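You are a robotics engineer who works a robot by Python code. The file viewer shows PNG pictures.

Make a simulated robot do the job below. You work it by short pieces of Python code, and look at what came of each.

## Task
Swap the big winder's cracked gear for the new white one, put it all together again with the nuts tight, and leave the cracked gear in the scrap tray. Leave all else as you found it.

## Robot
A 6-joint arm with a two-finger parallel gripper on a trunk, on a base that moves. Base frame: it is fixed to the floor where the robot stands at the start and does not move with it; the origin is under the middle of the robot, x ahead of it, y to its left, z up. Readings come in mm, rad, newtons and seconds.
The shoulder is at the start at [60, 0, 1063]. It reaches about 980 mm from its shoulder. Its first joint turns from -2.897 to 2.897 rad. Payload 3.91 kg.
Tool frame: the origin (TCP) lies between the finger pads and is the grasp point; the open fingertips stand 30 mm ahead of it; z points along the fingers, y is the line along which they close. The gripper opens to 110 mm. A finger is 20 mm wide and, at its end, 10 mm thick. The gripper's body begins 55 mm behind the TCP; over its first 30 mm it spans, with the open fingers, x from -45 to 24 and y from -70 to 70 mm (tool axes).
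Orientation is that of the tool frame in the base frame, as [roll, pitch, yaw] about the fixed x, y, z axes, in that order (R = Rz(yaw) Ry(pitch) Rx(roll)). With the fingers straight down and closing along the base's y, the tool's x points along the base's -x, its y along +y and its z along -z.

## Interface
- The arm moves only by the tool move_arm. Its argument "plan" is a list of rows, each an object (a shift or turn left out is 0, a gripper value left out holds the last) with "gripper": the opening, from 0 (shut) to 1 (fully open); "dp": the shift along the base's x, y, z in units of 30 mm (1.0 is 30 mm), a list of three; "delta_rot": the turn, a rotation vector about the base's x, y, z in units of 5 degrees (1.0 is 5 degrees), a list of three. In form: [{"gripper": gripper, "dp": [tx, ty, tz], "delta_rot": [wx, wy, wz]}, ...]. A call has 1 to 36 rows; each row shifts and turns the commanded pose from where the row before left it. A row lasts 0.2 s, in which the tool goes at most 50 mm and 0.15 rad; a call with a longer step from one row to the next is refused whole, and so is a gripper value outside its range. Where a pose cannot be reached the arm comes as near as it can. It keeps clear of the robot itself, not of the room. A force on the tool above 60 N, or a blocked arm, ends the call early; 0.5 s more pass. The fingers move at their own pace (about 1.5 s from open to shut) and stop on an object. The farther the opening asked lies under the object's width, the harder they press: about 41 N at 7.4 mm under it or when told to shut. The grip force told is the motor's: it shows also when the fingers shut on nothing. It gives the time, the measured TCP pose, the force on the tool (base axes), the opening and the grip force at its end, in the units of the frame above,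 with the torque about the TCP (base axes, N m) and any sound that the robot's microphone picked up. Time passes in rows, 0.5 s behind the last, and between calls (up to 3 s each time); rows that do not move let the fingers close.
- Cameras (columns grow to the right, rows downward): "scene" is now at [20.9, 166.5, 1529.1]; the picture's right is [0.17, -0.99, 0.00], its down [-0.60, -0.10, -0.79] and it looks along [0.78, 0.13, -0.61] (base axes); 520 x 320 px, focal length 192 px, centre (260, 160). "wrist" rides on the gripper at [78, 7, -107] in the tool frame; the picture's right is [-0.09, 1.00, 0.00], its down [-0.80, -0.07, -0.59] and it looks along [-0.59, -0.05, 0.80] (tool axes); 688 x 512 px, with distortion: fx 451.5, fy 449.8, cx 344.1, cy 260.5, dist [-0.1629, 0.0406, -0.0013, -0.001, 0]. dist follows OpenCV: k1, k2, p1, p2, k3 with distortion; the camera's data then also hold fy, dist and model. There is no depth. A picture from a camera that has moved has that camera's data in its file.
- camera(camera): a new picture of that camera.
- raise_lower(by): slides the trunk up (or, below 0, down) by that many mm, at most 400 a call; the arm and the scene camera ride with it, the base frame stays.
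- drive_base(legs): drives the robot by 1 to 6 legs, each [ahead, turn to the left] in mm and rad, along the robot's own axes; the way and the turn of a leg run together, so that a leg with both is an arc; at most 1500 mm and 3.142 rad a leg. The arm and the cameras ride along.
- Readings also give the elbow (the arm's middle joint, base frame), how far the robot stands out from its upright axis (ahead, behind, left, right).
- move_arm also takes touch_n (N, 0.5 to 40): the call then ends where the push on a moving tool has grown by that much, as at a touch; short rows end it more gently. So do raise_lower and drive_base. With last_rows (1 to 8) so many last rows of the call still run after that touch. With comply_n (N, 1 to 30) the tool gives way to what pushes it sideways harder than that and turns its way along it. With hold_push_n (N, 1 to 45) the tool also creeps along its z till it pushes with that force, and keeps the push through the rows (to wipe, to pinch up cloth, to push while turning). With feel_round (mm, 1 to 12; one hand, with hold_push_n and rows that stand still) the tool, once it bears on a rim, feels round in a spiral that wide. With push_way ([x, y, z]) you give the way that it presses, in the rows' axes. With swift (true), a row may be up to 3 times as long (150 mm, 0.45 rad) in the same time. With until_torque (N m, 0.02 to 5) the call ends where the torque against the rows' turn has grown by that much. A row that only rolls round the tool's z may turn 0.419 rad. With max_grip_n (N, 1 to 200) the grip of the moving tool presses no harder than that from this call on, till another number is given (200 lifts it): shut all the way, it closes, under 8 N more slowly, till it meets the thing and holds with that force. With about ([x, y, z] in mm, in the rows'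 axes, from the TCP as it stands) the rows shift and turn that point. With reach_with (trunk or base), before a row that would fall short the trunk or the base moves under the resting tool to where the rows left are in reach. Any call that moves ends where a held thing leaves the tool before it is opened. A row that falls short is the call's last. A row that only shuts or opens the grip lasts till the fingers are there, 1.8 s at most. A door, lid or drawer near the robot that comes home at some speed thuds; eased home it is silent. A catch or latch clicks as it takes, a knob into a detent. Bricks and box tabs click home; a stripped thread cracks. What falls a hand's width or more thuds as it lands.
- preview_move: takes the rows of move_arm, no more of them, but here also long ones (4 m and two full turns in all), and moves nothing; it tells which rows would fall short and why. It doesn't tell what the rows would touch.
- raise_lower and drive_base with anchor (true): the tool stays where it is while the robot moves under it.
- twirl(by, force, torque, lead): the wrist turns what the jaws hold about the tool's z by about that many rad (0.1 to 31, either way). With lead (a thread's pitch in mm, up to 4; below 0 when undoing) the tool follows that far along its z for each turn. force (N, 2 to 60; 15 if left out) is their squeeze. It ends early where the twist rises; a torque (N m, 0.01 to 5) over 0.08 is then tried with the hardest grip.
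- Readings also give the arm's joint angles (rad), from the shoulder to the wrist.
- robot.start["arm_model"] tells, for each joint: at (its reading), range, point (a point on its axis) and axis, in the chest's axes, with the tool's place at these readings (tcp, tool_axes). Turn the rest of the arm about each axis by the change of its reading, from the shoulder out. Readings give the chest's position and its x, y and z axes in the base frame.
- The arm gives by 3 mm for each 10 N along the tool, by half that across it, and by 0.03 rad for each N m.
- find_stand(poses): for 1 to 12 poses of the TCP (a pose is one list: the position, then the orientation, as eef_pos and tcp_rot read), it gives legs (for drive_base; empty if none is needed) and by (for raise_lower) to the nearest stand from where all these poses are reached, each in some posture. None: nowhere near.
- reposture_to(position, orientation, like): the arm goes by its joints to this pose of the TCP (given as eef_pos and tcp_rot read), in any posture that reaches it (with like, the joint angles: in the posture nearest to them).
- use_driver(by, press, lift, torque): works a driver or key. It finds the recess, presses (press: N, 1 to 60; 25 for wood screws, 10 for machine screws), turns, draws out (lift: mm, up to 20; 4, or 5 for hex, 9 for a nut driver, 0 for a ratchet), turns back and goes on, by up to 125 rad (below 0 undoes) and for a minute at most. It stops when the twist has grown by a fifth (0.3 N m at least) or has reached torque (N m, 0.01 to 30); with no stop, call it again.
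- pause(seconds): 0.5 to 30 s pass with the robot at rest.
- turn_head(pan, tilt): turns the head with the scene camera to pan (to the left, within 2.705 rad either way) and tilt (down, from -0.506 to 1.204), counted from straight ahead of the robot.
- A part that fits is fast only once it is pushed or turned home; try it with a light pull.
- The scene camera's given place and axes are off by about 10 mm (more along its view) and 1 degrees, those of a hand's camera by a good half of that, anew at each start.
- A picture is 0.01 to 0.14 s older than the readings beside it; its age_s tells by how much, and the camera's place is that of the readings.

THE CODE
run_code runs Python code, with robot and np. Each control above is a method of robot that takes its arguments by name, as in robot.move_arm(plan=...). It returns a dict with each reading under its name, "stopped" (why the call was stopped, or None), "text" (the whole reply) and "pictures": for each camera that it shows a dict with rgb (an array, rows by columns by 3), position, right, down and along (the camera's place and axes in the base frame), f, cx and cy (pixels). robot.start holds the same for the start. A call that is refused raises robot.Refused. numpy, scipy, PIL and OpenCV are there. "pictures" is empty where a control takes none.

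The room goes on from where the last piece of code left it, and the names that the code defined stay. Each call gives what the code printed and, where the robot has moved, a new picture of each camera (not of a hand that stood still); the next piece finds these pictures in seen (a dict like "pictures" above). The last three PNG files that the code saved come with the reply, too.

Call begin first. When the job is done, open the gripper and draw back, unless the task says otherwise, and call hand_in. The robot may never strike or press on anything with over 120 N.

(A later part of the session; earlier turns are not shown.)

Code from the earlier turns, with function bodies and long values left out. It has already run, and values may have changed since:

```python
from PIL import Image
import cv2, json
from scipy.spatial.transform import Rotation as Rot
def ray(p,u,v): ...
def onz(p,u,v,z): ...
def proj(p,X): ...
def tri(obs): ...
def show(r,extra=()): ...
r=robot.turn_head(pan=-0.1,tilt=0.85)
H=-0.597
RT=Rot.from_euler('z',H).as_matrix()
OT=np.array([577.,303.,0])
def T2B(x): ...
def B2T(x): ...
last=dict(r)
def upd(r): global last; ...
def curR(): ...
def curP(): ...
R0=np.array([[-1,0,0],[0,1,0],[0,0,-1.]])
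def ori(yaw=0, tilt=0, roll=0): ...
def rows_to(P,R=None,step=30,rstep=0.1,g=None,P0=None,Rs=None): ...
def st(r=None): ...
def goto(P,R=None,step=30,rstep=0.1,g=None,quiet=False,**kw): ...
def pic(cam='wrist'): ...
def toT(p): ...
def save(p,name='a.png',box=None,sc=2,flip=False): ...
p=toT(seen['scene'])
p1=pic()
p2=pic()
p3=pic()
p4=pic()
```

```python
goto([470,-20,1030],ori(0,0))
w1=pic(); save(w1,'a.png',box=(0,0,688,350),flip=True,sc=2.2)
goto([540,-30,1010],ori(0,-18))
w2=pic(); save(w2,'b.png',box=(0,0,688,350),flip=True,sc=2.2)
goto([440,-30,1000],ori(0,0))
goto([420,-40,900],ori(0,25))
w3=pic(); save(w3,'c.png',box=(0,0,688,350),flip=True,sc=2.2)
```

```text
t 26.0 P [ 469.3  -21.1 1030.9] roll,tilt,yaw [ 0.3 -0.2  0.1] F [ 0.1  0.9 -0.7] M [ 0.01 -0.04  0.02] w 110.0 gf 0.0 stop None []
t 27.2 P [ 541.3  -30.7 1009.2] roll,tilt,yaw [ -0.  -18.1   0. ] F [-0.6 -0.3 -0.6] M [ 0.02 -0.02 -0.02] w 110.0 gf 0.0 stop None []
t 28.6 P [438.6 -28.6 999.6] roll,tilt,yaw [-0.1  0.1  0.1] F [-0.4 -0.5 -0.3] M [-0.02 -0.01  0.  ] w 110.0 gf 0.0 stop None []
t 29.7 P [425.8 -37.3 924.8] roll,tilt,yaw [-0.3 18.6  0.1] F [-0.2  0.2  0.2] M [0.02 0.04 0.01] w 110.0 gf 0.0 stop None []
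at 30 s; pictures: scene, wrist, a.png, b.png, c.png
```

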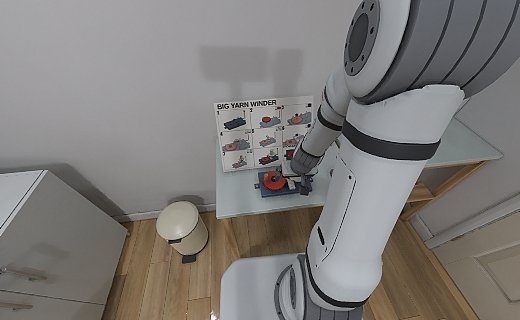

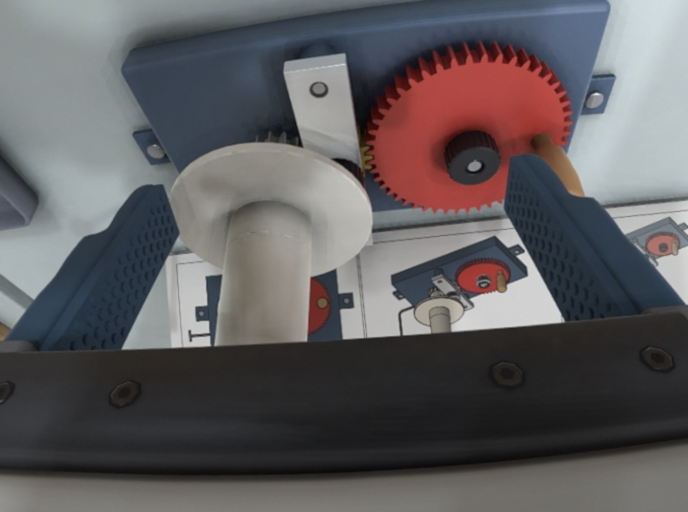

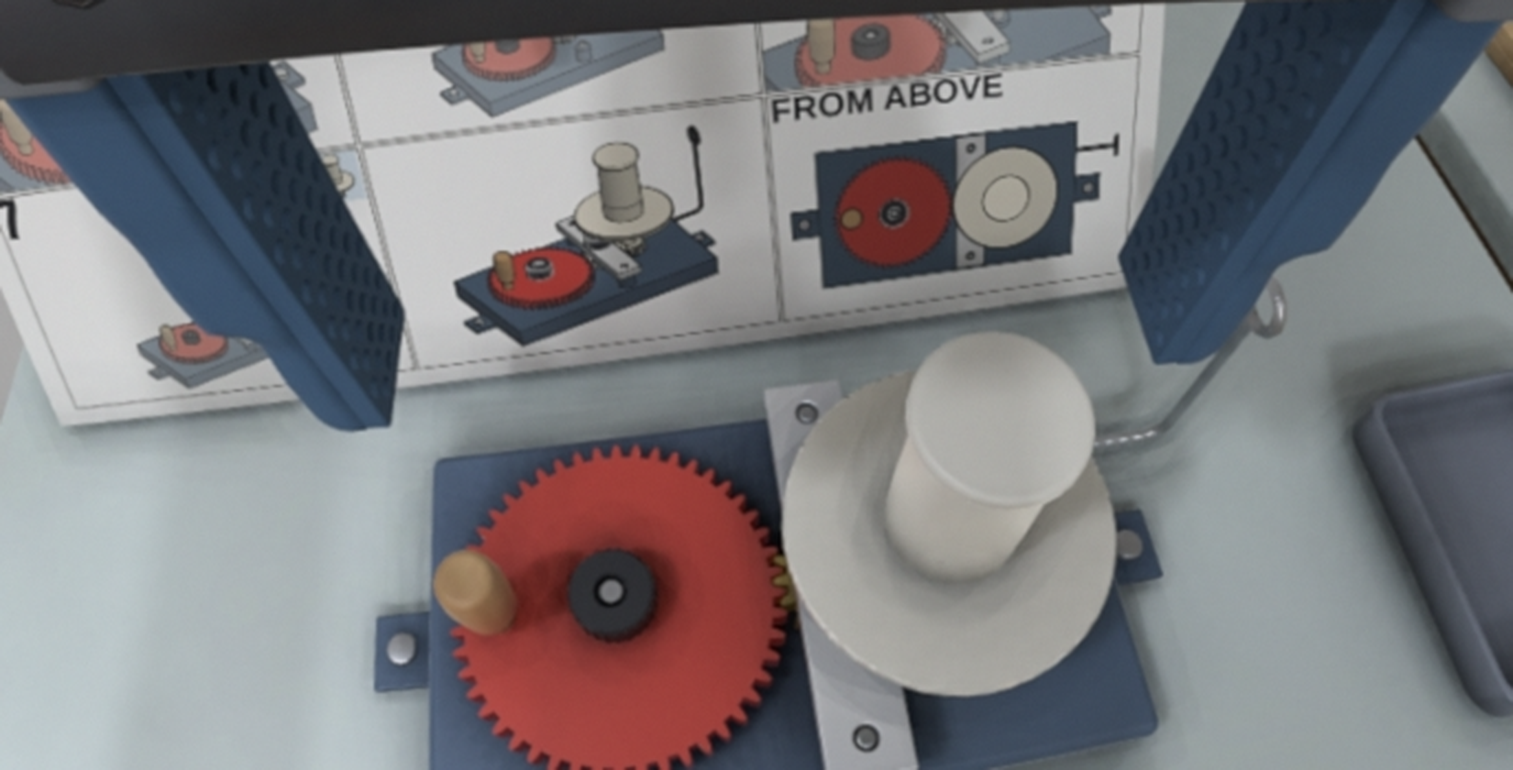

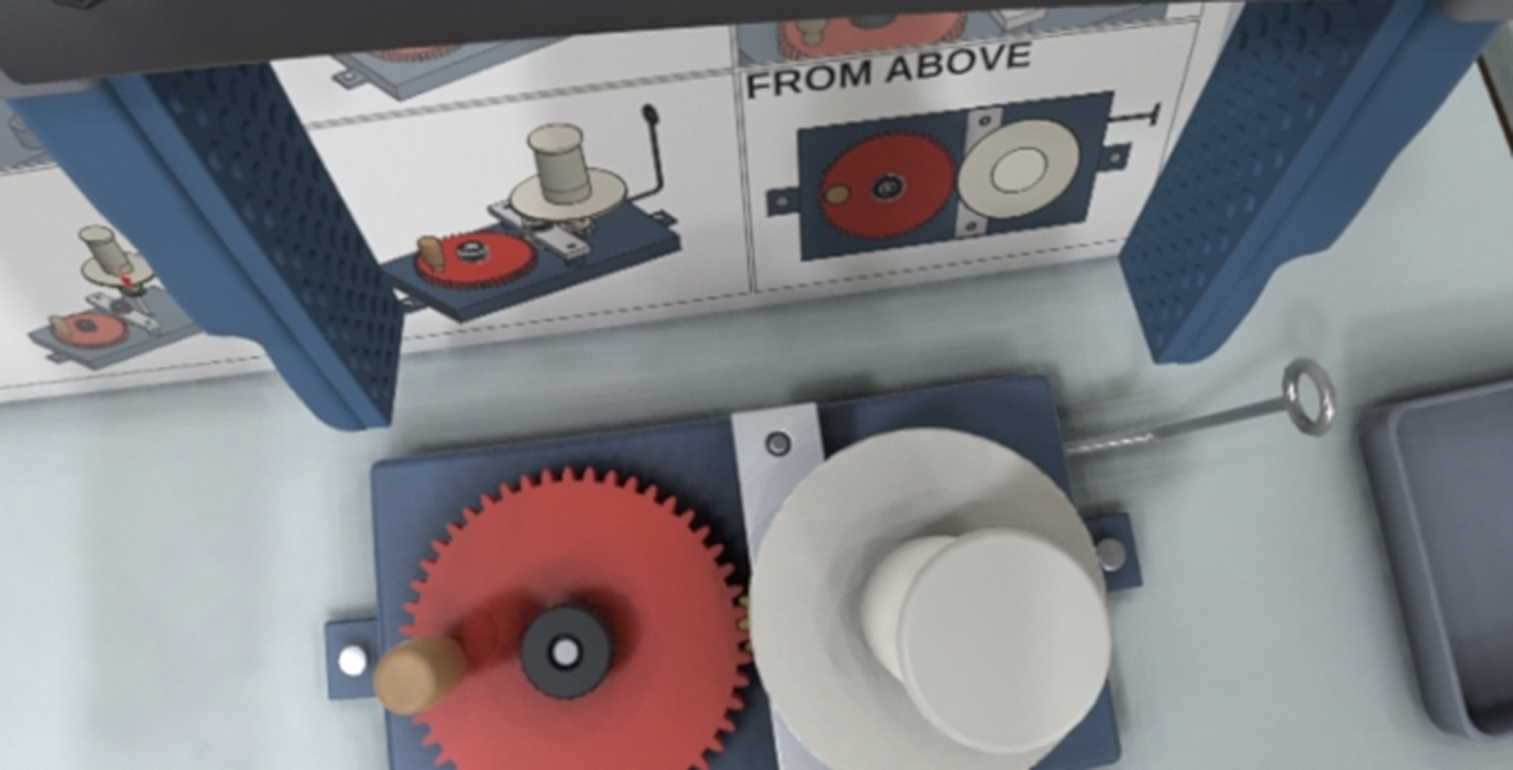

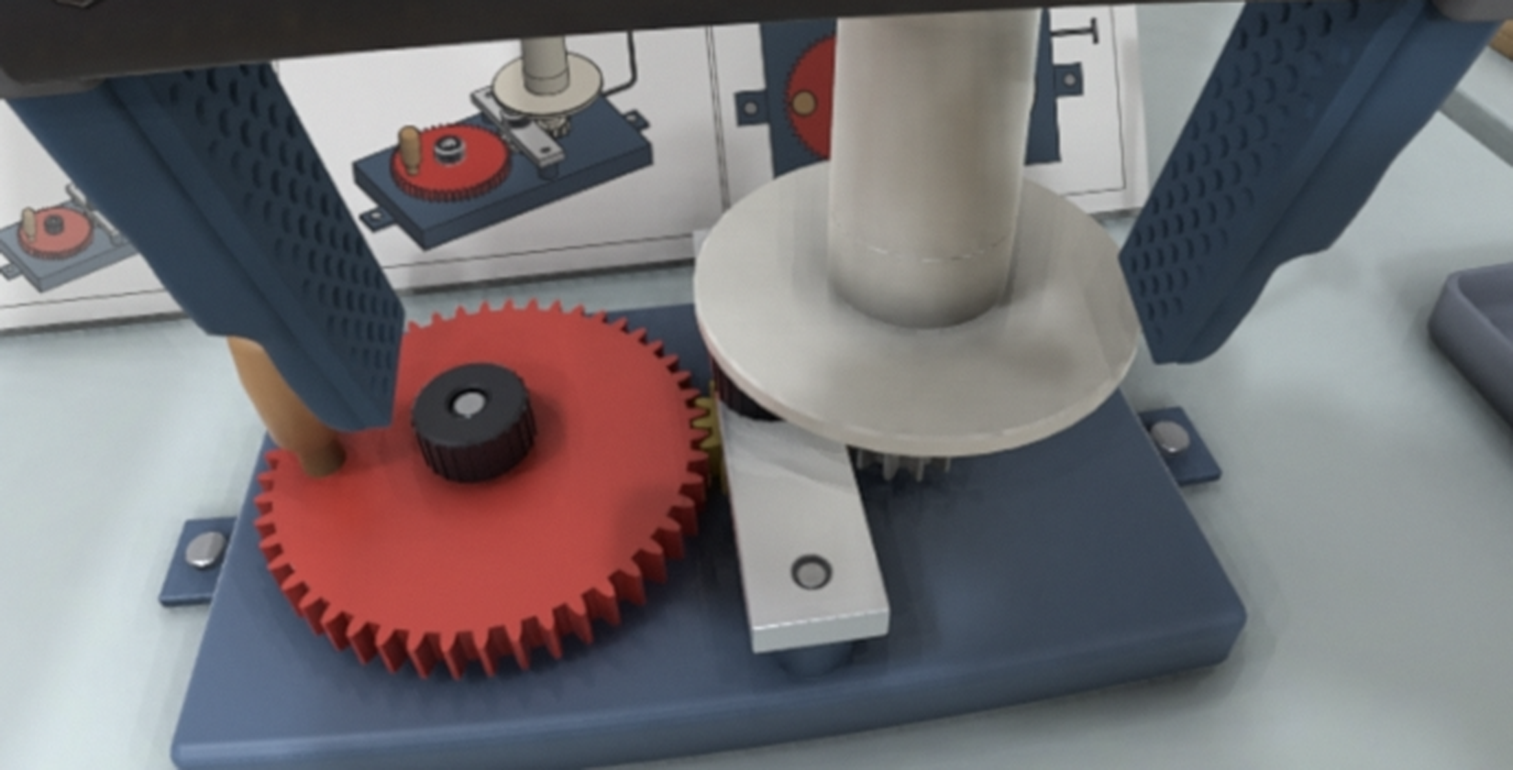

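```python
print(last['text'])
def uf(x,y,sc=2.2,box=(0,0,688,350)):
    # flipped+scaled picture coords -> raw pixel
    W=int((box[2]-box[0])*sc);Hh=int((box[3]-box[1])*sc)
    return box[0]+(W-x)/sc-0.5, box[1]+(Hh-y)/sc-0.5
F={'lscrew':[(w1,401,648),(w2,352,660),(w3,205,549)],
'rscrew':[(w1,1128,544),(w2,1110,554),(w3,1170,437)],
'stud':[(w1,611,591),(w2,566,652),(w3,468,403)],
'pinF':[(w1,866,738),(w3,812,572)],
'pinR':[(w1,807,412),(w2,778,443)],
'spooltop':[(w1,1000,415),(w2,1006,640)],
'eye':[(w1,1266,308),(w2,1308,397)],
'handle':[(w1,466,580),(w2,407,678)],
'flange':[(w1,950,530),(w2,928,612)],
}
for k,v in F.items():
    X,e=tri([(p,*uf(x,y)) for p,x,y in v]); print(k,X.round(1),e)
```

```text
t: 29.7
eef_pos: [908.2, 32.8, 924.8]
tcp_rot: [-3.136, 0.325, 2.547]
contact_force: [0.0, 0.3, 0.2]
wrist_torque: [0.04, 0.02, 0.01]
grip_width: 110.0
gripper_force: 0.0
joint angles: [0.129, 0.22, 0.0, 2.522, 0.452, 0.084, -0.576]
elbow: [721.1, 187.8, 1443.6]
out of reach, approached as far as the arm can: row 4 (row 4: joint 3 at its end (1 is at the shoulder); short by 5.0 mm and 0.017 rad)
joints allow a turn about the tool's z of: [3.665, -2.443]
trunk travel left (down, up): [-488.0, 122.0]
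robot x, y, heading: [576.7, 300.4, -0.601]
stands out: [450.0, 260.0, 263.0, 263.0]
chest position: [576.6, 304.8, 1063.3]
chest axes: [[0.8272, -0.5619, 0.0], [0.5619, 0.8272, -0.0001], [0.0, 0.0001, 1.0]]
head pan, tilt: [-0.099, 0.848]
lscrew [463.4  97.3 806.2] [0.75, 0.88, 0.71]
rscrew [ 477.  -146.9  805.6] [0.75, 0.56, 0.73]
stud [467.5  22.7 848.1] [0.74, 0.49, 0.33]
pinF [421.  -44.9 847.2] [0.0, 0.0]
pinR [521.1 -40.3 840.5] [0.15, 0.15]
spooltop [473.2 -73.7 939.4] [0.44, 0.44]
eye [ 515.2 -172.7  895.7] [0.33, 0.33]
handle [466.   59.2 871.5] [0.59, 0.59]
flange [471.9 -74.5 861.9] [0.08, 0.08]
at 30 s; pictures: none, as the robot has not moved
```

```python
def goto(P,R=None,step=30,rstep=0.1,g=None,quiet=False,settle=1,**kw):
    rows=rows_to(P,R,step,rstep,g)
    if 'touch_n' not in kw: rows+= [{'dp':[0,0,0]}]*settle
    while rows:
        r=upd(robot.move_arm(plan=rows[:36],**kw)); rows=rows[36:]
        if r['stopped']: break
    if not quiet: st(r)
    notes(r)
    return r
STD=('t:','eef_pos','tcp_rot','contact_force','wrist_torque','grip_width','gripper_force','joint angles','elbow','trunk travel','robot x','stands out','chest','head pan','joints allow')
def notes(r):
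    for l in r['text'].split('\n'):
        if l.strip() and not l.startswith(STD): print('   >>',l)
def snap(wait=0.5):
    if wait: upd(robot.pause(seconds=wait))
    p=pic(); p['P']=curP(); p['R']=RT.T@curR(); return p
goto([440,-30,1010],ori(0,0))
views=[]
tgt=np.array([470,-10.])
for yaw,tilt,back,z in [(0,0,50,1000),(0,-15,-20,1020),(40,0,50,1000),(80,0,50,1000),(80,-20,-30,1010),(30,-20,-30,1030),(-30,-20,-30,1030),(-45,0,50,1000),(-90,0,50,1000),(-90,-20,-30,1010)]:
    d=np.array([np.cos(np.radians(yaw)),np.sin(np.radians(yaw))])
    xy=tgt-back*d
    goto([*xy,z],ori(yaw,tilt))
    views.append(snap())
ims=[v['rgb'][:350] for v in views]
Image.fromarray(np.vstack([np.hstack(ims[i:i+2]) for i in range(0,10,2)])).save('a.png')
```

```text
t 31.2 P [ 439.6  -30.9 1010.5] roll,tilt,yaw [-0.   0.6 -0.4] F [ 0.3 -0.2  0. ] M [-0.01 -0.01  0.  ] w 110.0 gf 0.1 stop None []
t 32.0 P [ 420.1   -9.5 1000. ] roll,tilt,yaw [ 0.  -0.5  0.1] F [0.6 0.4 0.4] M [ 0.   -0.02 -0.02] w 110.0 gf 0.0 stop None []
t 33.5 P [ 488.6   -9.8 1019.4] roll,tilt,yaw [  0.4 -14.7   0.1] F [-0.2 -0.5  0.2] M [0.   0.   0.04] w 110.0 gf 0.0 stop None []
t 36.0 P [430.9 -42.4 999.8] roll,tilt,yaw [-0.1 -0.1 39.8] F [0.6 1.  0.3] M [ 0.02  0.02 -0.01] w 110.0 gf 0.1 stop None []
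t 38.7 P [460.  -58.8 999.8] roll,tilt,yaw [-0.1  0.1 80.3] F [-1.   0.5  0.2] M [ 0.02  0.01 -0.04] w 110.0 gf 0.0 stop None []
t 40.4 P [ 475.1   19.1 1009.6] roll,tilt,yaw [ -0.1 -20.1  80.1] F [0.  0.1 0.4] M [ 0.01 -0.03  0.  ] w 110.0 gf 0.1 stop None []
t 43.1 P [ 496.1    6.  1030.4] roll,tilt,yaw [ -0.2 -19.9  30. ] F [ 0.5  0.1 -0.5] M [-0.03  0.01  0.02] w 110.0 gf 0.0 stop None []
t 46.1 P [ 495.5  -26.9 1030.9] roll,tilt,yaw [  0.4 -20.1 -30.4] F [-0.  -0.6  0.2] M [-0.01 -0.02  0.01] w 110.0 gf 0.1 stop None []
t 48.3 P [ 435.    25.7 1000. ] roll,tilt,yaw [  0.4  -0.1 -45. ] F [-0.3  0.6  0.2] M [ 0.02  0.03 -0.01] w 110.0 gf 0.1 stop None []
t 50.8 P [470.6  40.7 997.7] roll,tilt,yaw [ -0.4   0.2 -89.9] F [0.4 0.1 0.2] M [ 0.02 -0.01  0.01] w 110.0 gf 0.0 stop None []
t 52.7 P [ 469.6  -41.2 1012. ] roll,tilt,yaw [  0.1 -20.2 -90.2] F [ 0.5 -0.7  0.8] M [ 0.03 -0.01  0.  ] w 110.0 gf 0.0 stop None []
at 53 s; pictures: scene, wrist, a.png
```

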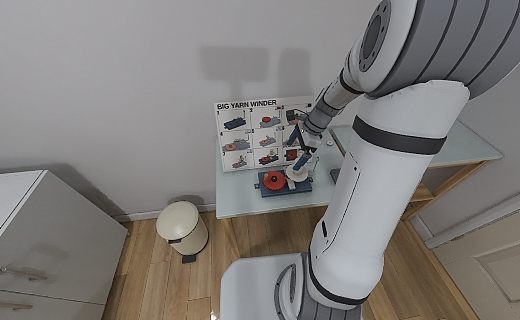

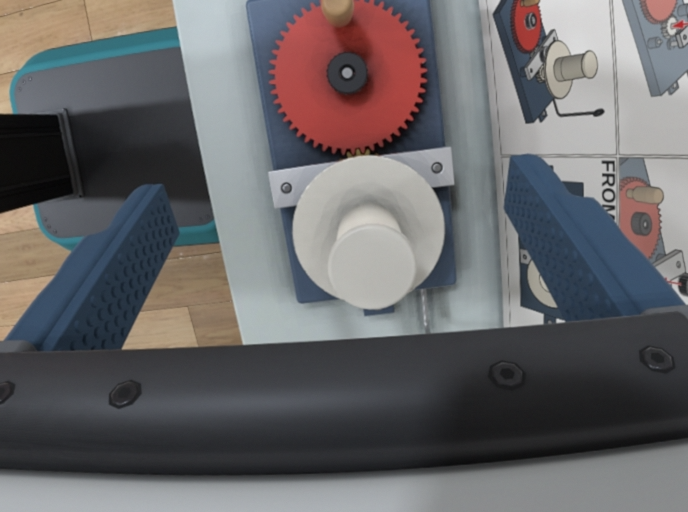

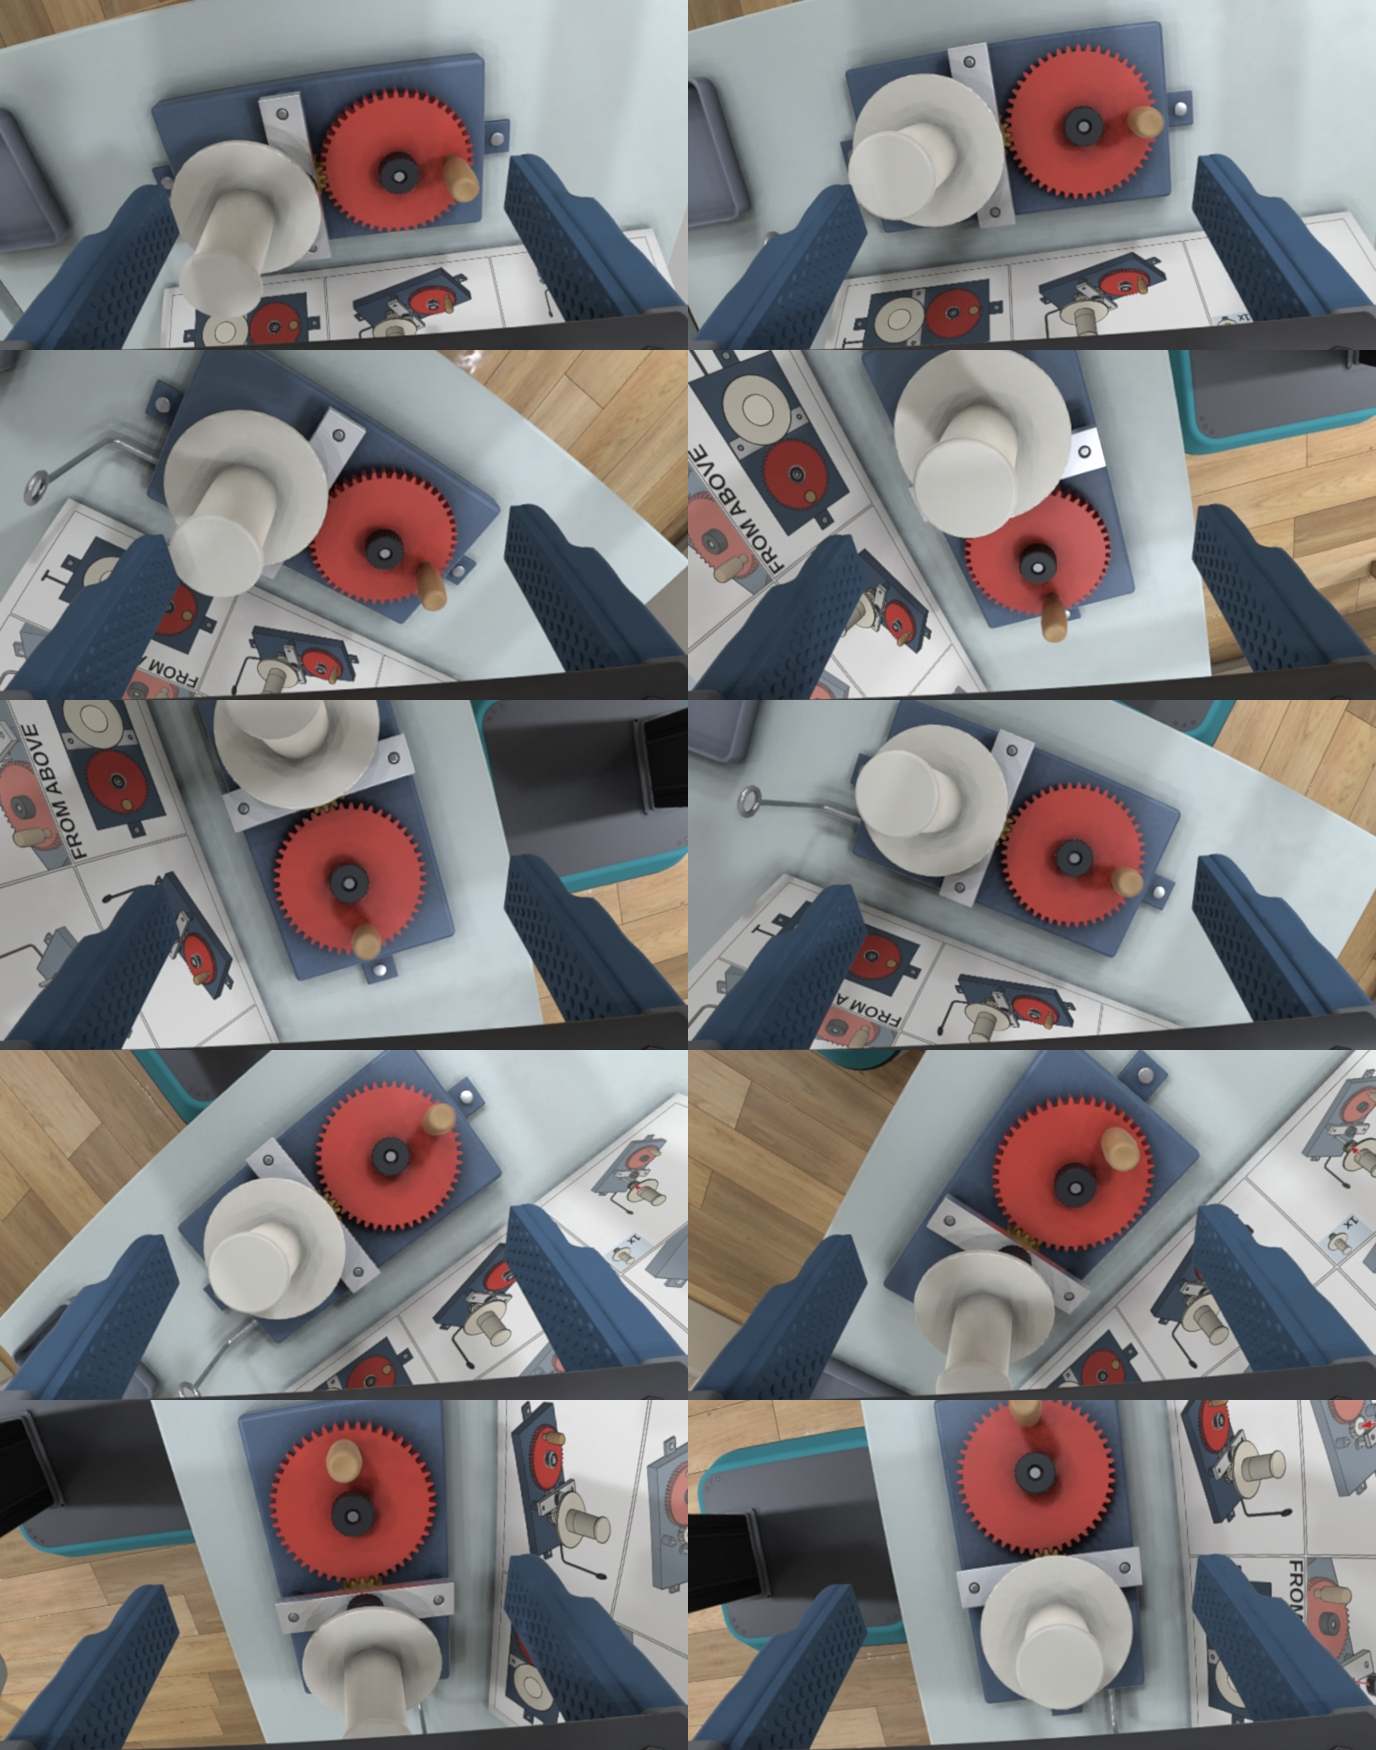

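```python
from scipy.optimize import least_squares
man={0:dict(stud=(399,176),pinF=(282,114),ls=(497,138)),
1:dict(stud=(1084,126),pinF=(969,62),pinR=(995,212),ls=(1181,108)),
2:dict(stud=(385,553),pinF=(338,435),ls=(458,571)),
3:dict(stud=(1038,567),pinF=(1084,451)),
4:dict(stud=(349,883),pinF=(393,758),pinR=(243,808),ls=(380,970)),
5:dict(stud=(1074,858),pinF=(1012,750),pinR=(959,887),ls=(1159,891)),
6:dict(stud=(390,1156),pinF=(268,1160),pinR=(358,1272),ls=(466,1096)),
7:dict(stud=(1075,1188),pinF=(949,1221),pinR=(1069,1296),ls=(1145,1075)),
8:dict(stud=(352,1516),pinF=(293,1617),pinR=(438,1600)),
9:dict(stud=(1035,1472),pinF=(974,1587),pinR=(1125,1567))}
def refine(p,u,v,r,bright):
    g=cv2.cvtColor(p['rgb'],cv2.COLOR_RGB2GRAY).astype(np.float32)
    for _ in range(4):
        pt=cv2.getRectSubPix(g,(2*r+1,2*r+1),(float(u),float(v)))
        yy,xx=np.mgrid[-r:r+1,-r:r+1]; m=(xx**2+yy**2<=r*r)
        if bright: w=np.clip(pt-(np.percentile(pt[m],20)+pt[m].max())/2,0,None)>0
        else: w=np.clip(np.percentile(pt[m],85)-pt,0,None)>0.3*(np.percentile(pt[m],85)-pt[m].min())
        from scipy.ndimage import binary_fill_holes
        w=binary_fill_holes(w&m)
        u+=xx[w].mean();v+=yy[w].mean()
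    return u,v
obs=[]
for i,d in man.items():
    for k,(x,y) in d.items():
        u,v=x-688*(i%2),y-350*(i//2)
        if k=='stud': u2,v2=refine(views[i],u,v,7,True)
        elif k!='ls': u2,v2=refine(views[i],u,v,9,False)
        else: u2,v2=u,v
        obs.append((i,k,u2,v2))
# nominal mount
def mount(p):
    Rc=np.stack([p['right'],p['down'],p['along']],1)
    return p['R'].T@(p['position']-p['P']), p['R'].T@Rc
for v in views[:3]: print(mount(v)[0],Rot.from_matrix(mount(v)[1]).as_rotvec())
# sift
sift=cv2.SIFT_create(contrastThreshold=0.03)
mask=np.zeros((512,688),np.uint8);mask[:305]=255
cv2.fillPoly(mask,[np.array([(130,175),(190,175),(190,240),(130,360),(0,360),(0,320),(70,230)]),np.array([(495,145),(560,145),(688,290),(688,340),(550,340),(495,220)])],0)
kd=[sift.detectAndCompute(cv2.resize(cv2.cvtColor(v['rgb'],cv2.COLOR_RGB2GRAY),None,fx=2,fy=2,interpolation=cv2.INTER_CUBIC),cv2.resize(mask,None,fx=2,fy=2)) for v in views]
par={}
def fd(a):
    while par.setdefault(a,a)!=a: a=par[a]
    return a
bf=cv2.BFMatcher()
pt=lambda i,j:(np.array(kd[i][0][j].pt)+0.5)/2-0.5
for i in range(10):
    for j in range(i+1,10):
        for m,n in bf.knnMatch(kd[i][1],kd[j][1],k=2):
            if m.distance<0.7*n.distance:
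                X,e=tri([(views[i],*pt(i,m.queryIdx)),(views[j],*pt(j,m.trainIdx))])
                if max(e)<5 and 570<X[0]<720 and 795<X[2]<1000: par[fd((i,m.queryIdx))]=fd((j,m.trainIdx))
tr={}
for a in list(par): tr.setdefault(fd(a),[]).append(a)
n=0
for t in tr.values():
    if len(t)>=3 and len({a[0] for a in t})==len(t):
        for i,j in t: obs.append((i,'s%d'%n,*pt(i,j)))
        n+=1
print(n,len(obs))
names=sorted({o[1] for o in obs}); ix={k:i for i,k in enumerate(names)}
X0=np.array([tri([(views[i],u,v) for i,k,u,v in obs if k==nm])[0] for nm in names])
tm0=np.mean([mount(v)[0] for v in views],0); Rm0=Rot.from_matrix(np.array([mount(v)[1] for v in views])).mean().as_matrix()
def cam(p,he,dv=None):
    q=dict(p);R=p['R'];P=p['P']
    if dv is not None: R=Rot.from_rotvec(dv[3:]).as_matrix()@R;P=P+dv[:3]
    Rc=R@Rm0@Rot.from_rotvec(he[3:6]).as_matrix()
    q['position']=P+R@(tm0+he[:3]);q['right'],q['down'],q['along']=Rc.T
    return q
byv={i:[o for o in obs if o[0]==i] for i in range(10)}
def res(x,sp=0.4,sr=0.002):
    he=x[:6];dv=x[6:66].reshape(10,6);X=x[66:].reshape(-1,3);out=[]
    for i in range(10):
        q=cam(views[i],he,dv[i]);o=byv[i]
        out.append(((proj(q,X[[ix[a[1]] for a in o]])-np.array([a[2:] for a in o]))/0.4).ravel())
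    out.append((dv/[sp,sp,sp,sr,sr,sr]).ravel());out.append(he/[6,6,6,.012,.012,.012])
    return np.concatenate(out)
sol=least_squares(res,np.r_[np.zeros(66),X0.ravel()],loss='soft_l1',x_scale='jac',max_nfev=40)
he=sol.x[:6];print(he,np.degrees(he[3:]),np.median(abs(sol.fun[:-66]))*0.4)
print(sol.x[6:66].reshape(10,6)*[1,1,1,1000,1000,1000])
for k in ('stud','pinF','pinR','ls'): print(k,sol.x[66:].reshape(-1,3)[ix[k]])
print(np.sqrt(np.diag(np.linalg.inv(sol.jac.T@sol.jac)))[:6])
```

```text
[  78.774    6.215 -106.593] [-0.481 -0.527  1.597]
[  76.01     6.603 -105.815] [-0.481 -0.526  1.598]
[  79.356    7.377 -107.153] [-0.48  -0.526  1.596]
133 557
[-1.105  0.662 -0.821 -0.002  0.002  0.001] [-0.109  0.099  0.042] 0.10784243803971094
[[-1.809  0.485 -0.249  0.735  2.906  0.442]
 [ 1.665  0.265 -0.772 -0.7   -4.419  0.61 ]
 [-2.792  0.603  0.184  1.148  2.997  1.573]
 [-1.877 -0.528 -0.06  -0.778  5.249  0.551]
 [-1.128  4.146 -0.058  2.854  6.048  0.787]
 [ 0.766  1.528  0.408  6.202 -5.356  0.35 ]
 [ 1.823 -0.434  0.217 -2.959 -8.597 -0.802]
 [-0.46   0.174 -0.385  0.6    2.592  1.318]
 [-0.364 -1.389  0.883 -3.14   0.798 -0.47 ]
 [-0.159 -3.134 -0.533 -9.213  0.417 -0.809]]
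stud [473.848  24.366 837.607]
pinF [426.487 -46.428 833.956]
pinR [528.532 -41.04  833.157]
ls [468.968 102.238 794.202]
[2.11  0.901 4.751 0.002 0.004 0.006]
at 53 s; pictures: none, as the robot has not moved
```

```python
for v in views: print(mount(v)[0],Rot.from_matrix(mount(v)[1]).as_rotvec(),v['P'],v['age_s'])
for i in range(5):
    v=snap(); print(last['eef_pos'],last['tcp_rot'],last['joint angles'],last['chest position'],last['robot x, y, heading'],v['position'],v['along'])
c=robot.camera(camera='wrist');print(c['text'],c['taken'])
```

```text
[  78.774    6.215 -106.593] [-0.481 -0.527  1.597] [ 420.672   -9.085 1001.1  ] 0.022
[  76.01     6.603 -105.815] [-0.481 -0.526  1.598] [ 489.076   -9.745 1018.8  ] 0.032
[  79.356    7.377 -107.153] [-0.48  -0.526  1.596] [ 432.402  -42.706 1001.   ] 0.038
[  78.349    6.452 -107.026] [-0.484 -0.527  1.596] [ 459.923  -58.823 1000.   ] 0.026
[  77.319    6.631 -108.124] [-0.481 -0.525  1.598] [ 475.112   19.336 1009.6  ] 0.035
[  77.615    6.741 -107.818] [-0.484 -0.524  1.596] [ 496.035    5.989 1030.3  ] 0.039
[  78.912    6.965 -105.948] [-0.485 -0.523  1.595] [ 495.744  -26.493 1030.9  ] 0.042
[  76.348    7.749 -106.799] [-0.479 -0.527  1.598] [434.922  25.631 999.7  ] 0.042
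[  77.581    6.987 -109.26 ] [-0.48  -0.527  1.599] [470.148  40.87  998.   ] 0.038
[  77.797    6.971 -106.894] [-0.48  -0.525  1.594] [ 469.581  -41.013 1012.   ] 0.03
[942.3, 5.1, 1012.0] [3.14, -0.35, 0.97] [0.271, 0.257, 0.0, 2.105, 0.429, 0.923, 1.016] [577.6, 305.2, 1063.1] [576.7, 300.4, -0.601] [ 476.577   -4.698 1139.1  ] [-0.051 -0.279 -0.959]
[942.3, 5.1, 1012.0] [3.14, -0.35, 0.97] [0.271, 0.257, 0.0, 2.105, 0.429, 0.923, 1.016] [577.6, 305.2, 1063.1] [576.7, 300.4, -0.601] [ 476.577   -4.698 1139.1  ] [-0.051 -0.279 -0.959]
[942.3, 5.1, 1012.0] [3.14, -0.35, 0.97] [0.271, 0.257, 0.0, 2.105, 0.429, 0.923, 1.016] [577.6, 305.2, 1063.1] [576.7, 300.4, -0.601] [ 476.577   -4.698 1139.1  ] [-0.051 -0.279 -0.959]
[942.3, 5.1, 1012.0] [3.14, -0.35, 0.97] [0.271, 0.257, 0.0, 2.105, 0.429, 0.923, 1.016] [577.6, 305.2, 1063.1] [576.7, 300.4, -0.601] [ 476.577   -4.698 1139.1  ] [-0.051 -0.279 -0.959]
[942.3, 5.1, 1012.0] [3.14, -0.35, 0.97] [0.271, 0.257, 0.0, 2.105, 0.429, 0.923, 1.016] [577.6, 305.2, 1063.1] [576.7, 300.4, -0.601] [ 476.577   -4.698 1139.1  ] [-0.051 -0.279 -0.959]
taken
at 56 s; pictures: scene, wrist
```

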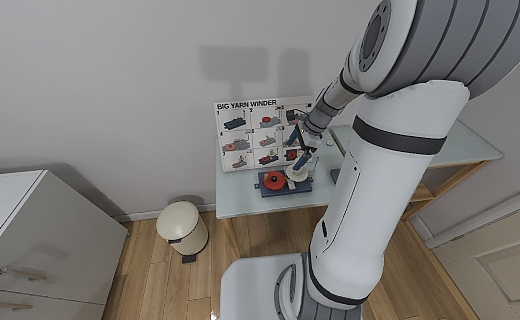

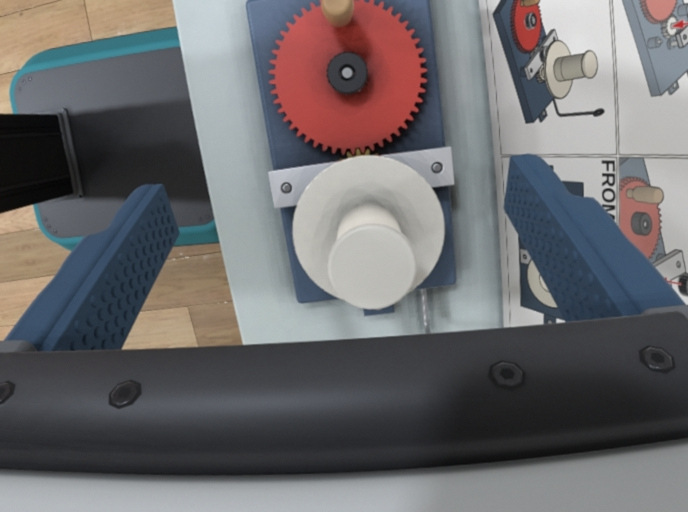

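```python
def BA(views,obs,he0=np.zeros(6),hep=np.array([6,6,6,.012,.012,.012]),sp=0.7,sr=0.002,spx=0.3,iters=25,Xinit=None):
    names=sorted({o[1] for o in obs}); ix={k:i for i,k in enumerate(names)}; nv=len(views)
    X=np.array([tri([(cam(views[i],he0),u,v) for i,k,u,v in obs if k==nm])[0] for nm in names])
    byv={i:[o for o in obs if o[0]==i] for i in range(nv)}
    idx={i:np.array([ix[a[1]] for a in byv[i]],int) for i in byv}; uv={i:np.array([a[2:4] for a in byv[i]],float) for i in byv}
    x=np.r_[he0,np.zeros(6*nv),X.ravel()];N=len(x);o0=6+6*nv
    for it in range(iters):
        Hs=np.zeros((N,N));g=np.zeros(N);allr=[]
        he=x[:6];X=x[o0:].reshape(-1,3)
        for i in range(nv):
            if not len(idx[i]): continue
            dv=x[6+6*i:12+6*i];Xi=X[idx[i]]
            f=lambda he,dv,Xi:(proj(cam(views[i],he,dv),Xi)-uv[i])/spx
            r0=f(he,dv,Xi);m=len(Xi);J=np.zeros((m,2,N))
            for k in range(6):
                e=np.zeros(6);e[k]=1e-3 if k<3 else 1e-6
                J[:,:,k]=(f(he+e,dv,Xi)-r0)/e[k];J[:,:,6+6*i+k]=(f(he,dv+e,Xi)-r0)/e[k]
            for k in range(3):
                e=np.zeros(3);e[k]=1e-3
                J[np.arange(m),:,o0+3*idx[i]+k]=(f(he,dv,Xi+e)-r0)/1e-3
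            rn=np.linalg.norm(r0,axis=1);allr+=list(rn*spx);w=np.sqrt(1/(1+(rn/2.5)**2)) if it>2 else np.sqrt(1/np.maximum(1,rn/5))
            J=(J*w[:,None,None]).reshape(-1,N);rr=(r0*w[:,None]).ravel()
            Hs+=J.T@J;g+=J.T@rr
        pw=np.r_[1/hep**2,np.tile(1/np.array([sp]*3+[sr]*3)**2,nv),np.zeros(N-o0)]
        Hs+=np.diag(pw+1e-6);g+=pw*(x-np.r_[he0,np.zeros(N-6)])
        dx=-np.linalg.solve(Hs,g);x=x+dx
    sd=np.sqrt(np.diag(np.linalg.inv(Hs)))
    return dict(he=x[:6],dv=x[6:o0].reshape(-1,6),X={k:x[o0+3*i:o0+3*i+3] for k,i in ix.items()},sdX={k:sd[o0+3*i:o0+3*i+3] for k,i in ix.items()},sd=sd[:6],r=np.array(allr),step=abs(dx).max())
for v in views:
    v['P_read']=v['P'].copy()
    v['P_cam']=v['position']-v['R']@tm0
for w in (0,0.5,1):
    for v in views: v['P']=(1-w)*v['P_read']+w*v['P_cam']
    B=BA(views,obs)
    print(w,B['he'][:3],np.degrees(B['he'][3:]),B['sd'],np.median(B['r']),B['step'])
    print('dv rms',np.sqrt((B['dv']**2).mean(0))*[1,1,1,1000,1000,1000])
    for k in ('stud','pinF','pinR','ls'): print(k,B['X'][k],B['sdX'][k])
print(B['dv']*[1,1,1,1000,1000,1000])
```

```text
0 [-6.602  2.058  0.71 ] [-0.169  0.032  0.159] [1.669 0.496 4.485 0.001 0.002 0.004] 0.1617780757476962 0.002486519363398334
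dv rms [0.404 0.516 0.526 0.858 0.604 1.262]
stud [475.511  23.61  848.287] [0.341 0.543 1.571]
pinF [430.016 -43.952 844.684] [0.652 0.589 1.546]
pinR [527.548 -38.923 844.547] [0.835 0.57  1.618]
ls [471.076  97.951 807.092] [0.611 1.501 1.517]
0.5 [-6.764  1.963  1.465] [-0.177  0.042  0.164] [1.67  0.496 4.486 0.001 0.002 0.004] 0.1592983754043232 0.003128575392627883
dv rms [0.468 0.433 0.316 0.829 0.735 1.258]
stud [475.554  23.514 847.758] [0.341 0.543 1.571]
pinF [430.095 -43.99  844.139] [0.652 0.589 1.546]
pinR [527.541 -38.953 844.057] [0.835 0.57  1.619]
ls [471.141  97.794 806.6  ] [0.61  1.501 1.518]
1 [-6.913  1.867  2.19 ] [-0.185  0.052  0.169] [1.671 0.495 4.487 0.001 0.002 0.004] 0.15871099573369354 0.003401317749314842
dv rms [0.786 0.445 0.559 0.861 0.991 1.255]
stud [475.598  23.423 847.22 ] [0.341 0.543 1.572]
pinF [430.168 -44.032 843.588] [0.652 0.589 1.547]
pinR [527.543 -38.986 843.558] [0.835 0.57  1.62 ]
ls [471.204  97.653 806.095] [0.61  1.501 1.519]
[[ 0.047  0.457 -0.097  0.277 -0.936 -0.575]
 [-1.017 -0.011  1.117 -2.131 -0.11  -0.392]
 [ 0.601  0.683  0.228  0.587  0.141  0.837]
 [ 0.19   0.026 -0.157 -0.063  0.039  0.561]
 [ 0.22  -0.074 -0.538 -0.889  1.324 -1.19 ]
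 [-0.224 -0.462 -0.012  0.64  -0.559 -1.344]
 [ 1.428 -0.091  0.814  0.082 -2.081 -0.863]
 [-1.547  0.389 -0.159  0.766  1.4    0.269]
 [-0.137 -0.961 -0.822  0.445  0.722 -0.773]
 [ 0.439  0.043 -0.374  0.677  0.177  3.1  ]]
at 56 s; pictures: none, as the robot has not moved
```

```python
def snap(wait=0.5):
    if wait: upd(robot.pause(seconds=wait))
    p=pic(); p['R']=RT.T@curR(); p['P_read']=curP(); p['P_cam']=p['position']-p['R']@tm0; p['P']=(p['P_read']+p['P_cam'])/2; p['w']=last['grip_width']
    return p
goto([470,0,1020],ori(0,0))
for P,yaw,tilt in [([470,110,1000],0,0),([470,90,925],0,0),([440,100,1000],0,20),([440,0,1120],0,-5),([450,-130,1100],0,0),([470,-110,1000],0,0)]:
    goto(P,ori(yaw,tilt)); views.append(snap())
ims=[v['rgb'][:350] for v in views[10:]]
Image.fromarray(np.vstack([np.hstack(ims[i:i+2]) for i in range(0,6,2)])).save('a.png')
```

```text
t 59.6 P [ 468.8    0.8 1020.7] roll,tilt,yaw [-0.4 -0.1  0.3] F [ 0.5 -0.2 -0.5] M [-0.01  0.02  0.01] w 110.0 gf 0.0 stop None []
t 60.9 P [471.5 110.5 999.6] roll,tilt,yaw [ 0.1 -0.   0.3] F [ 0.5  0.6 -1.2] M [ 0.01 -0.03 -0.02] w 110.0 gf 0.1 stop None []
t 62.6 P [470.3  89.1 925.7] roll,tilt,yaw [ 0.3 -0.1 -0.3] F [ 0.4  0.4 -1.4] M [-0.02 -0.03 -0.03] w 110.0 gf 0.1 stop None []
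t 64.5 P [440.1 100.9 999.7] roll,tilt,yaw [-0.1 20.2 -0.3] F [-0.9 -0.1  0.8] M [ 0.   -0.02 -0.02] w 110.0 gf 0.0 stop None []
t 66.6 P [ 439.4   -0.1 1120.1] roll,tilt,yaw [ 0.1 -4.6  0.1] F [-0.5  0.2  0.8] M [-0.02 -0.02  0.  ] w 110.0 gf 0.1 stop None []
t 68.7 P [ 448.3 -131.2 1100.8] roll,tilt,yaw [ 0.1 -0.1  0.3] F [ 0.6 -0.8  0.3] M [-0.   -0.01  0.04] w 110.0 gf 0.0 stop None []
t 70.5 P [ 471.6 -109.5  999.6] roll,tilt,yaw [ 0.1 -0.5 -0.1] F [-1.2  0.3  0.4] M [ 0.   -0.04 -0.01] w 110.0 gf 0.1 stop None []
at 71 s; pictures: scene, wrist, a.png
```

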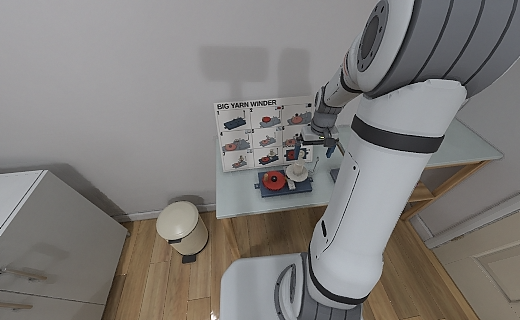

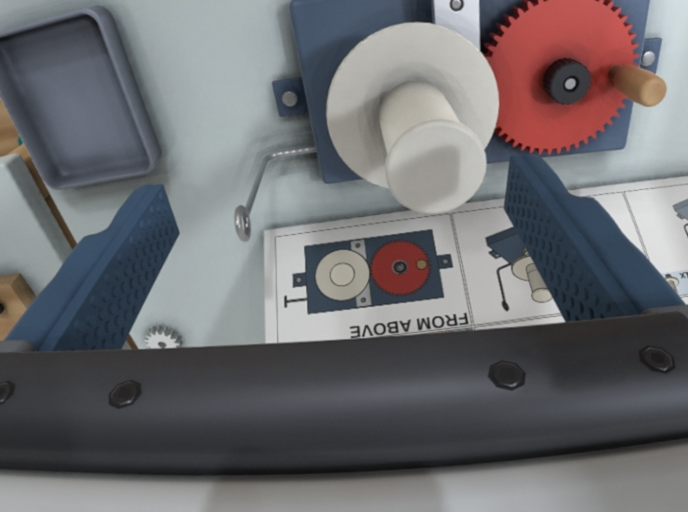

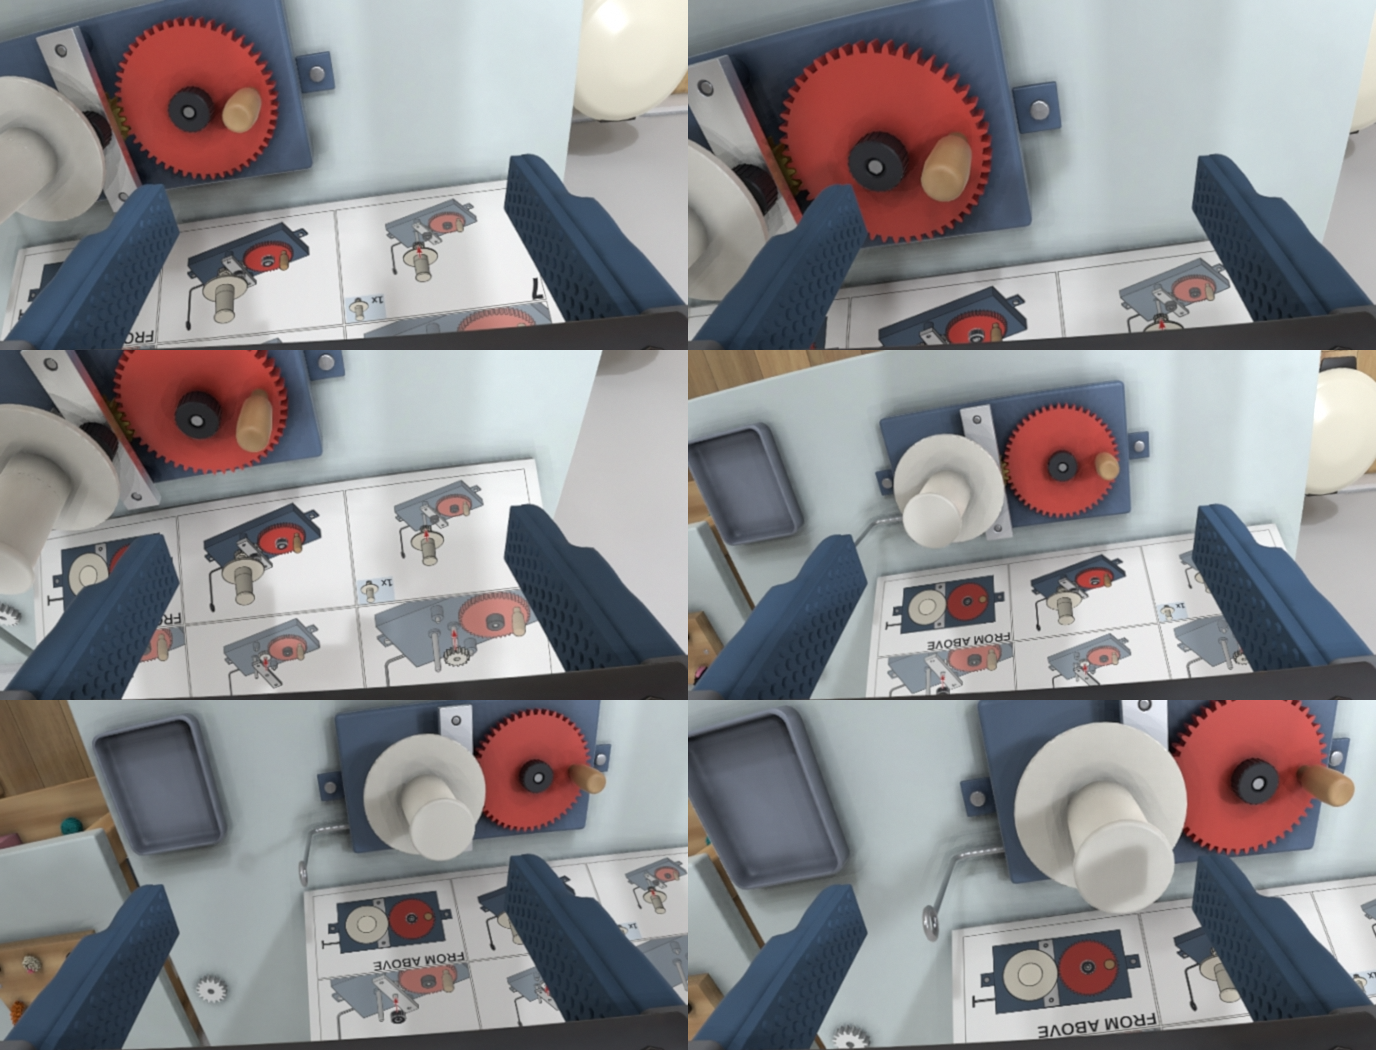

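```python
man.update({10:dict(stud=(189,112),pinF=(61,50),ls=(317,74)),11:dict(stud=(875,166),pinF=(706,88),ls=(1039,110)),
12:dict(stud=(197,420),pinF=(51,364),pinR=(137,496),ls=(326,363)),13:dict(stud=(1062,467),pinF=(977,419),ls=(1139,445)),
14:dict(stud=(538,778),pinF=(456,720)),15:dict(stud=(1258,784))})
obs=[]
for i,d in man.items():
    for k,(x,y) in d.items():
        j=i if i<10 else i-10
        u,v=x-688*(j%2),y-350*(j//2)
        if k=='stud': u2,v2=refine(views[i],u,v,7 if i not in(13,14) else 5,True)
        elif k!='ls': u2,v2=refine(views[i],u,v,9 if i not in(13,14) else 7,False)
        else: u2,v2=u,v
        obs.append((i,k,u2,v2))
for v in views: v['P']=(v['P_read']+v['P_cam'])/2
he=B['he']
kd=[sift.detectAndCompute(cv2.resize(cv2.cvtColor(v['rgb'],cv2.COLOR_RGB2GRAY),None,fx=2,fy=2,interpolation=cv2.INTER_CUBIC),cv2.resize(mask,None,fx=2,fy=2)) for v in views]
par={};cv_=[cam(v,he) for v in views]
for i in range(16):
    for j in range(i+1,16):
        for m,n in bf.knnMatch(kd[i][1],kd[j][1],k=2):
            if m.distance<0.65*n.distance:
                X,e=tri([(cv_[i],*pt(i,m.queryIdx)),(cv_[j],*pt(j,m.trainIdx))])
                if max(e)<2.5 and 570<X[0]<720 and 795<X[2]<1000: par[fd((i,m.queryIdx))]=fd((j,m.trainIdx))
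tr={}
for a in list(par): tr.setdefault(fd(a),[]).append(a)
n=0
for t in tr.values():
    if len(t)>=4 and len({a[0] for a in t})==len(t):
        for i,j in t: obs.append((i,'s%d'%n,*pt(i,j)))
        n+=1
print(n,len(obs))
B=BA(views,obs,sp=0.5,sr=0.0015,iters=15)
print(B['he'][:3],np.degrees(B['he'][3:]),B['sd'],np.median(B['r']),B['step'])
print('dv rms',np.sqrt((B['dv']**2).mean(0))*[1,1,1,1000,1000,1000])
for k in ('stud','pinF','pinR','ls'): print(k,B['X'][k],B['sdX'][k])
he=B['he']
cv_=[cam(v,he,d) for v,d in zip(views,B['dv'])]
S=np.array([x for k,x in B['X'].items() if k[0]=='s' and k[1].isdigit()])
A=np.c_[S[:,1],S[:,2]-800,np.ones(len(S))];c=np.linalg.lstsq(A,S[:,0],rcond=None)[0];print('board a=',c,np.std(A@c-S[:,0]))
```

```text
236 1268
[-8.371  1.835  5.809] [-0.193  0.058  0.057] [0.322 0.289 0.864 0.001 0.001 0.002] 0.19235136161732158 0.025938732542042736
dv rms [0.364 0.372 0.256 0.771 0.642 0.952]
stud [475.419  23.048 847.163] [0.214 0.214 0.764]
pinF [430.748 -43.622 843.88 ] [0.233 0.239 0.767]
pinR [526.727 -38.396 843.939] [0.26  0.252 0.819]
ls [470.972  96.212 806.909] [0.294 0.289 0.842]
board a= [ -0.066   0.578 569.401] 0.6999704106827309
at 71 s; pictures: none, as the robot has not moved
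```

```python
from PIL import ImageDraw
def circ(c,r,n=90):
    t=np.linspace(0,2*np.pi,n,endpoint=False);return np.c_[c[0]+r*np.cos(t),c[1]+r*np.sin(t),np.full(n,c[2])]
def overlay(p,pts,name='a.png',box=(0,0,688,350),sc=2,flip=False,ret=False):
    im=Image.fromarray(p['rgb']).crop(box);im=im.resize((int(im.width*sc),int(im.height*sc)),Image.BICUBIC);d=ImageDraw.Draw(im)
    cols=['lime','cyan','yellow','magenta','orange','white']
    for k,P in enumerate(pts):
        for u,v in proj(p,P):
            x=(u+0.5-box[0])*sc;y=(v+0.5-box[1])*sc;d.ellipse([x-1,y-1,x+1,y+1],fill=cols[k%6])
    if flip: im=im.rotate(180)
    if ret: return im
    im.save(name)
def C(p): return cam(p,he)
from scipy.ndimage import map_coordinates,gaussian_filter
def fitcirc(ps,c,r,fix=(),rng=4,n=120,iters=4,sel=None):
    # edge fit of a level circle in several calibrated pictures
    x=np.r_[c,r].astype(float)
    ims=[gaussian_filter(p['rgb'].astype(float),(0.7,0.7,0)) for p in ps]
    for it in range(iters):
        E=[]
        for k,(p,im) in enumerate(zip(ps,ims)):
            a=proj(p,circ(x[:3],x[3],n));t=np.roll(a,-1,0)-np.roll(a,1,0);nn=np.c_[t[:,1],-t[:,0]];nn/=np.linalg.norm(nn,axis=1)[:,None]
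            rr=max(1.5,rng*(0.7**it));ss=np.arange(-rr,rr+.01,0.2)
            Q=a[:,None]+nn[:,None]*ss[None,:,None]
            V=np.stack([map_coordinates(im[...,ch],[Q[...,1],Q[...,0]],order=3,mode='nearest') for ch in range(3)],-1)
            G=np.linalg.norm(np.gradient(V,axis=1),axis=-1)/0.2;j=G.argmax(1);gm=G.max(1)
            ok=(j>0)&(j<len(ss)-1)&(gm>5)&(a[:,0]>2)&(a[:,0]<686)&(a[:,1]>2)&(a[:,1]<335)
            if sel is not None: ok&=sel(k,a,circ(x[:3],x[3],n))
            E.append((p,ok,Q[np.arange(n),j],nn))
        fr=[i for i in range(4) if i not in fix]
        def f(y):
            z=x.copy();z[fr]=y
            return np.concatenate([((proj(p,circ(z[:3],z[3],n))-q)*nn).sum(1)[ok] for p,ok,q,nn in E])
        so=least_squares(f,x[fr],loss='cauchy',f_scale=0.4);x[fr]=so.x
    return x,len(so.fun),float(np.median(abs(so.fun)))
top=fitcirc([cv_[i] for i in (1,3,5,6,9,13,14,15)],[480.4,-73,940],22,rng=7,iters=6);print('top',top)
fl=fitcirc([cv_[i] for i in (1,4,5,6,9,13,14,15)],[480.4,-73,866],48,rng=7,iters=6);print('flange',fl)
nut=fitcirc([cv_[i] for i in (1,4,5,6,8,9,13)],[475.4,23,848],12,rng=3,iters=6);print('nut',nut)
p=cv_[0]
fing=np.array([[x,y,z] for x in(-10,10) for y in(-55,55) for z in range(-30,31,5)],float)@p['R'].T+p['P']
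overlay(p,[circ(top[0][:3],top[0][3]),circ(fl[0][:3],fl[0][3]),circ(nut[0][:3],nut[0][3]),fing],sc=2.2)
p=C(dict(w3,P=B2T([908.2,32.8,924.8]),R=RT.T@Rot.from_euler('xyz',[-3.136,0.325,2.547]).as_matrix()));w3c=p
overlay(p,[circ(top[0][:3],top[0][3]),circ(fl[0][:3],fl[0][3]),circ(nut[0][:3],nut[0][3]),circ([480.4,-73,866],18),circ([480.4,-73,900],18)],'b.png',sc=2.2,flip=True)
```

```text
top (array([480.746, -70.891, 938.272,  20.175]), 785, 0.31074388534371844)
flange (array([480.595, -71.081, 869.699,  45.296]), 770, 0.10536578062887153)
nut (array([475.315,  22.839, 846.614,  12.416]), 691, 0.2986103947294098)
at 71 s; pictures: a.png, b.png
```

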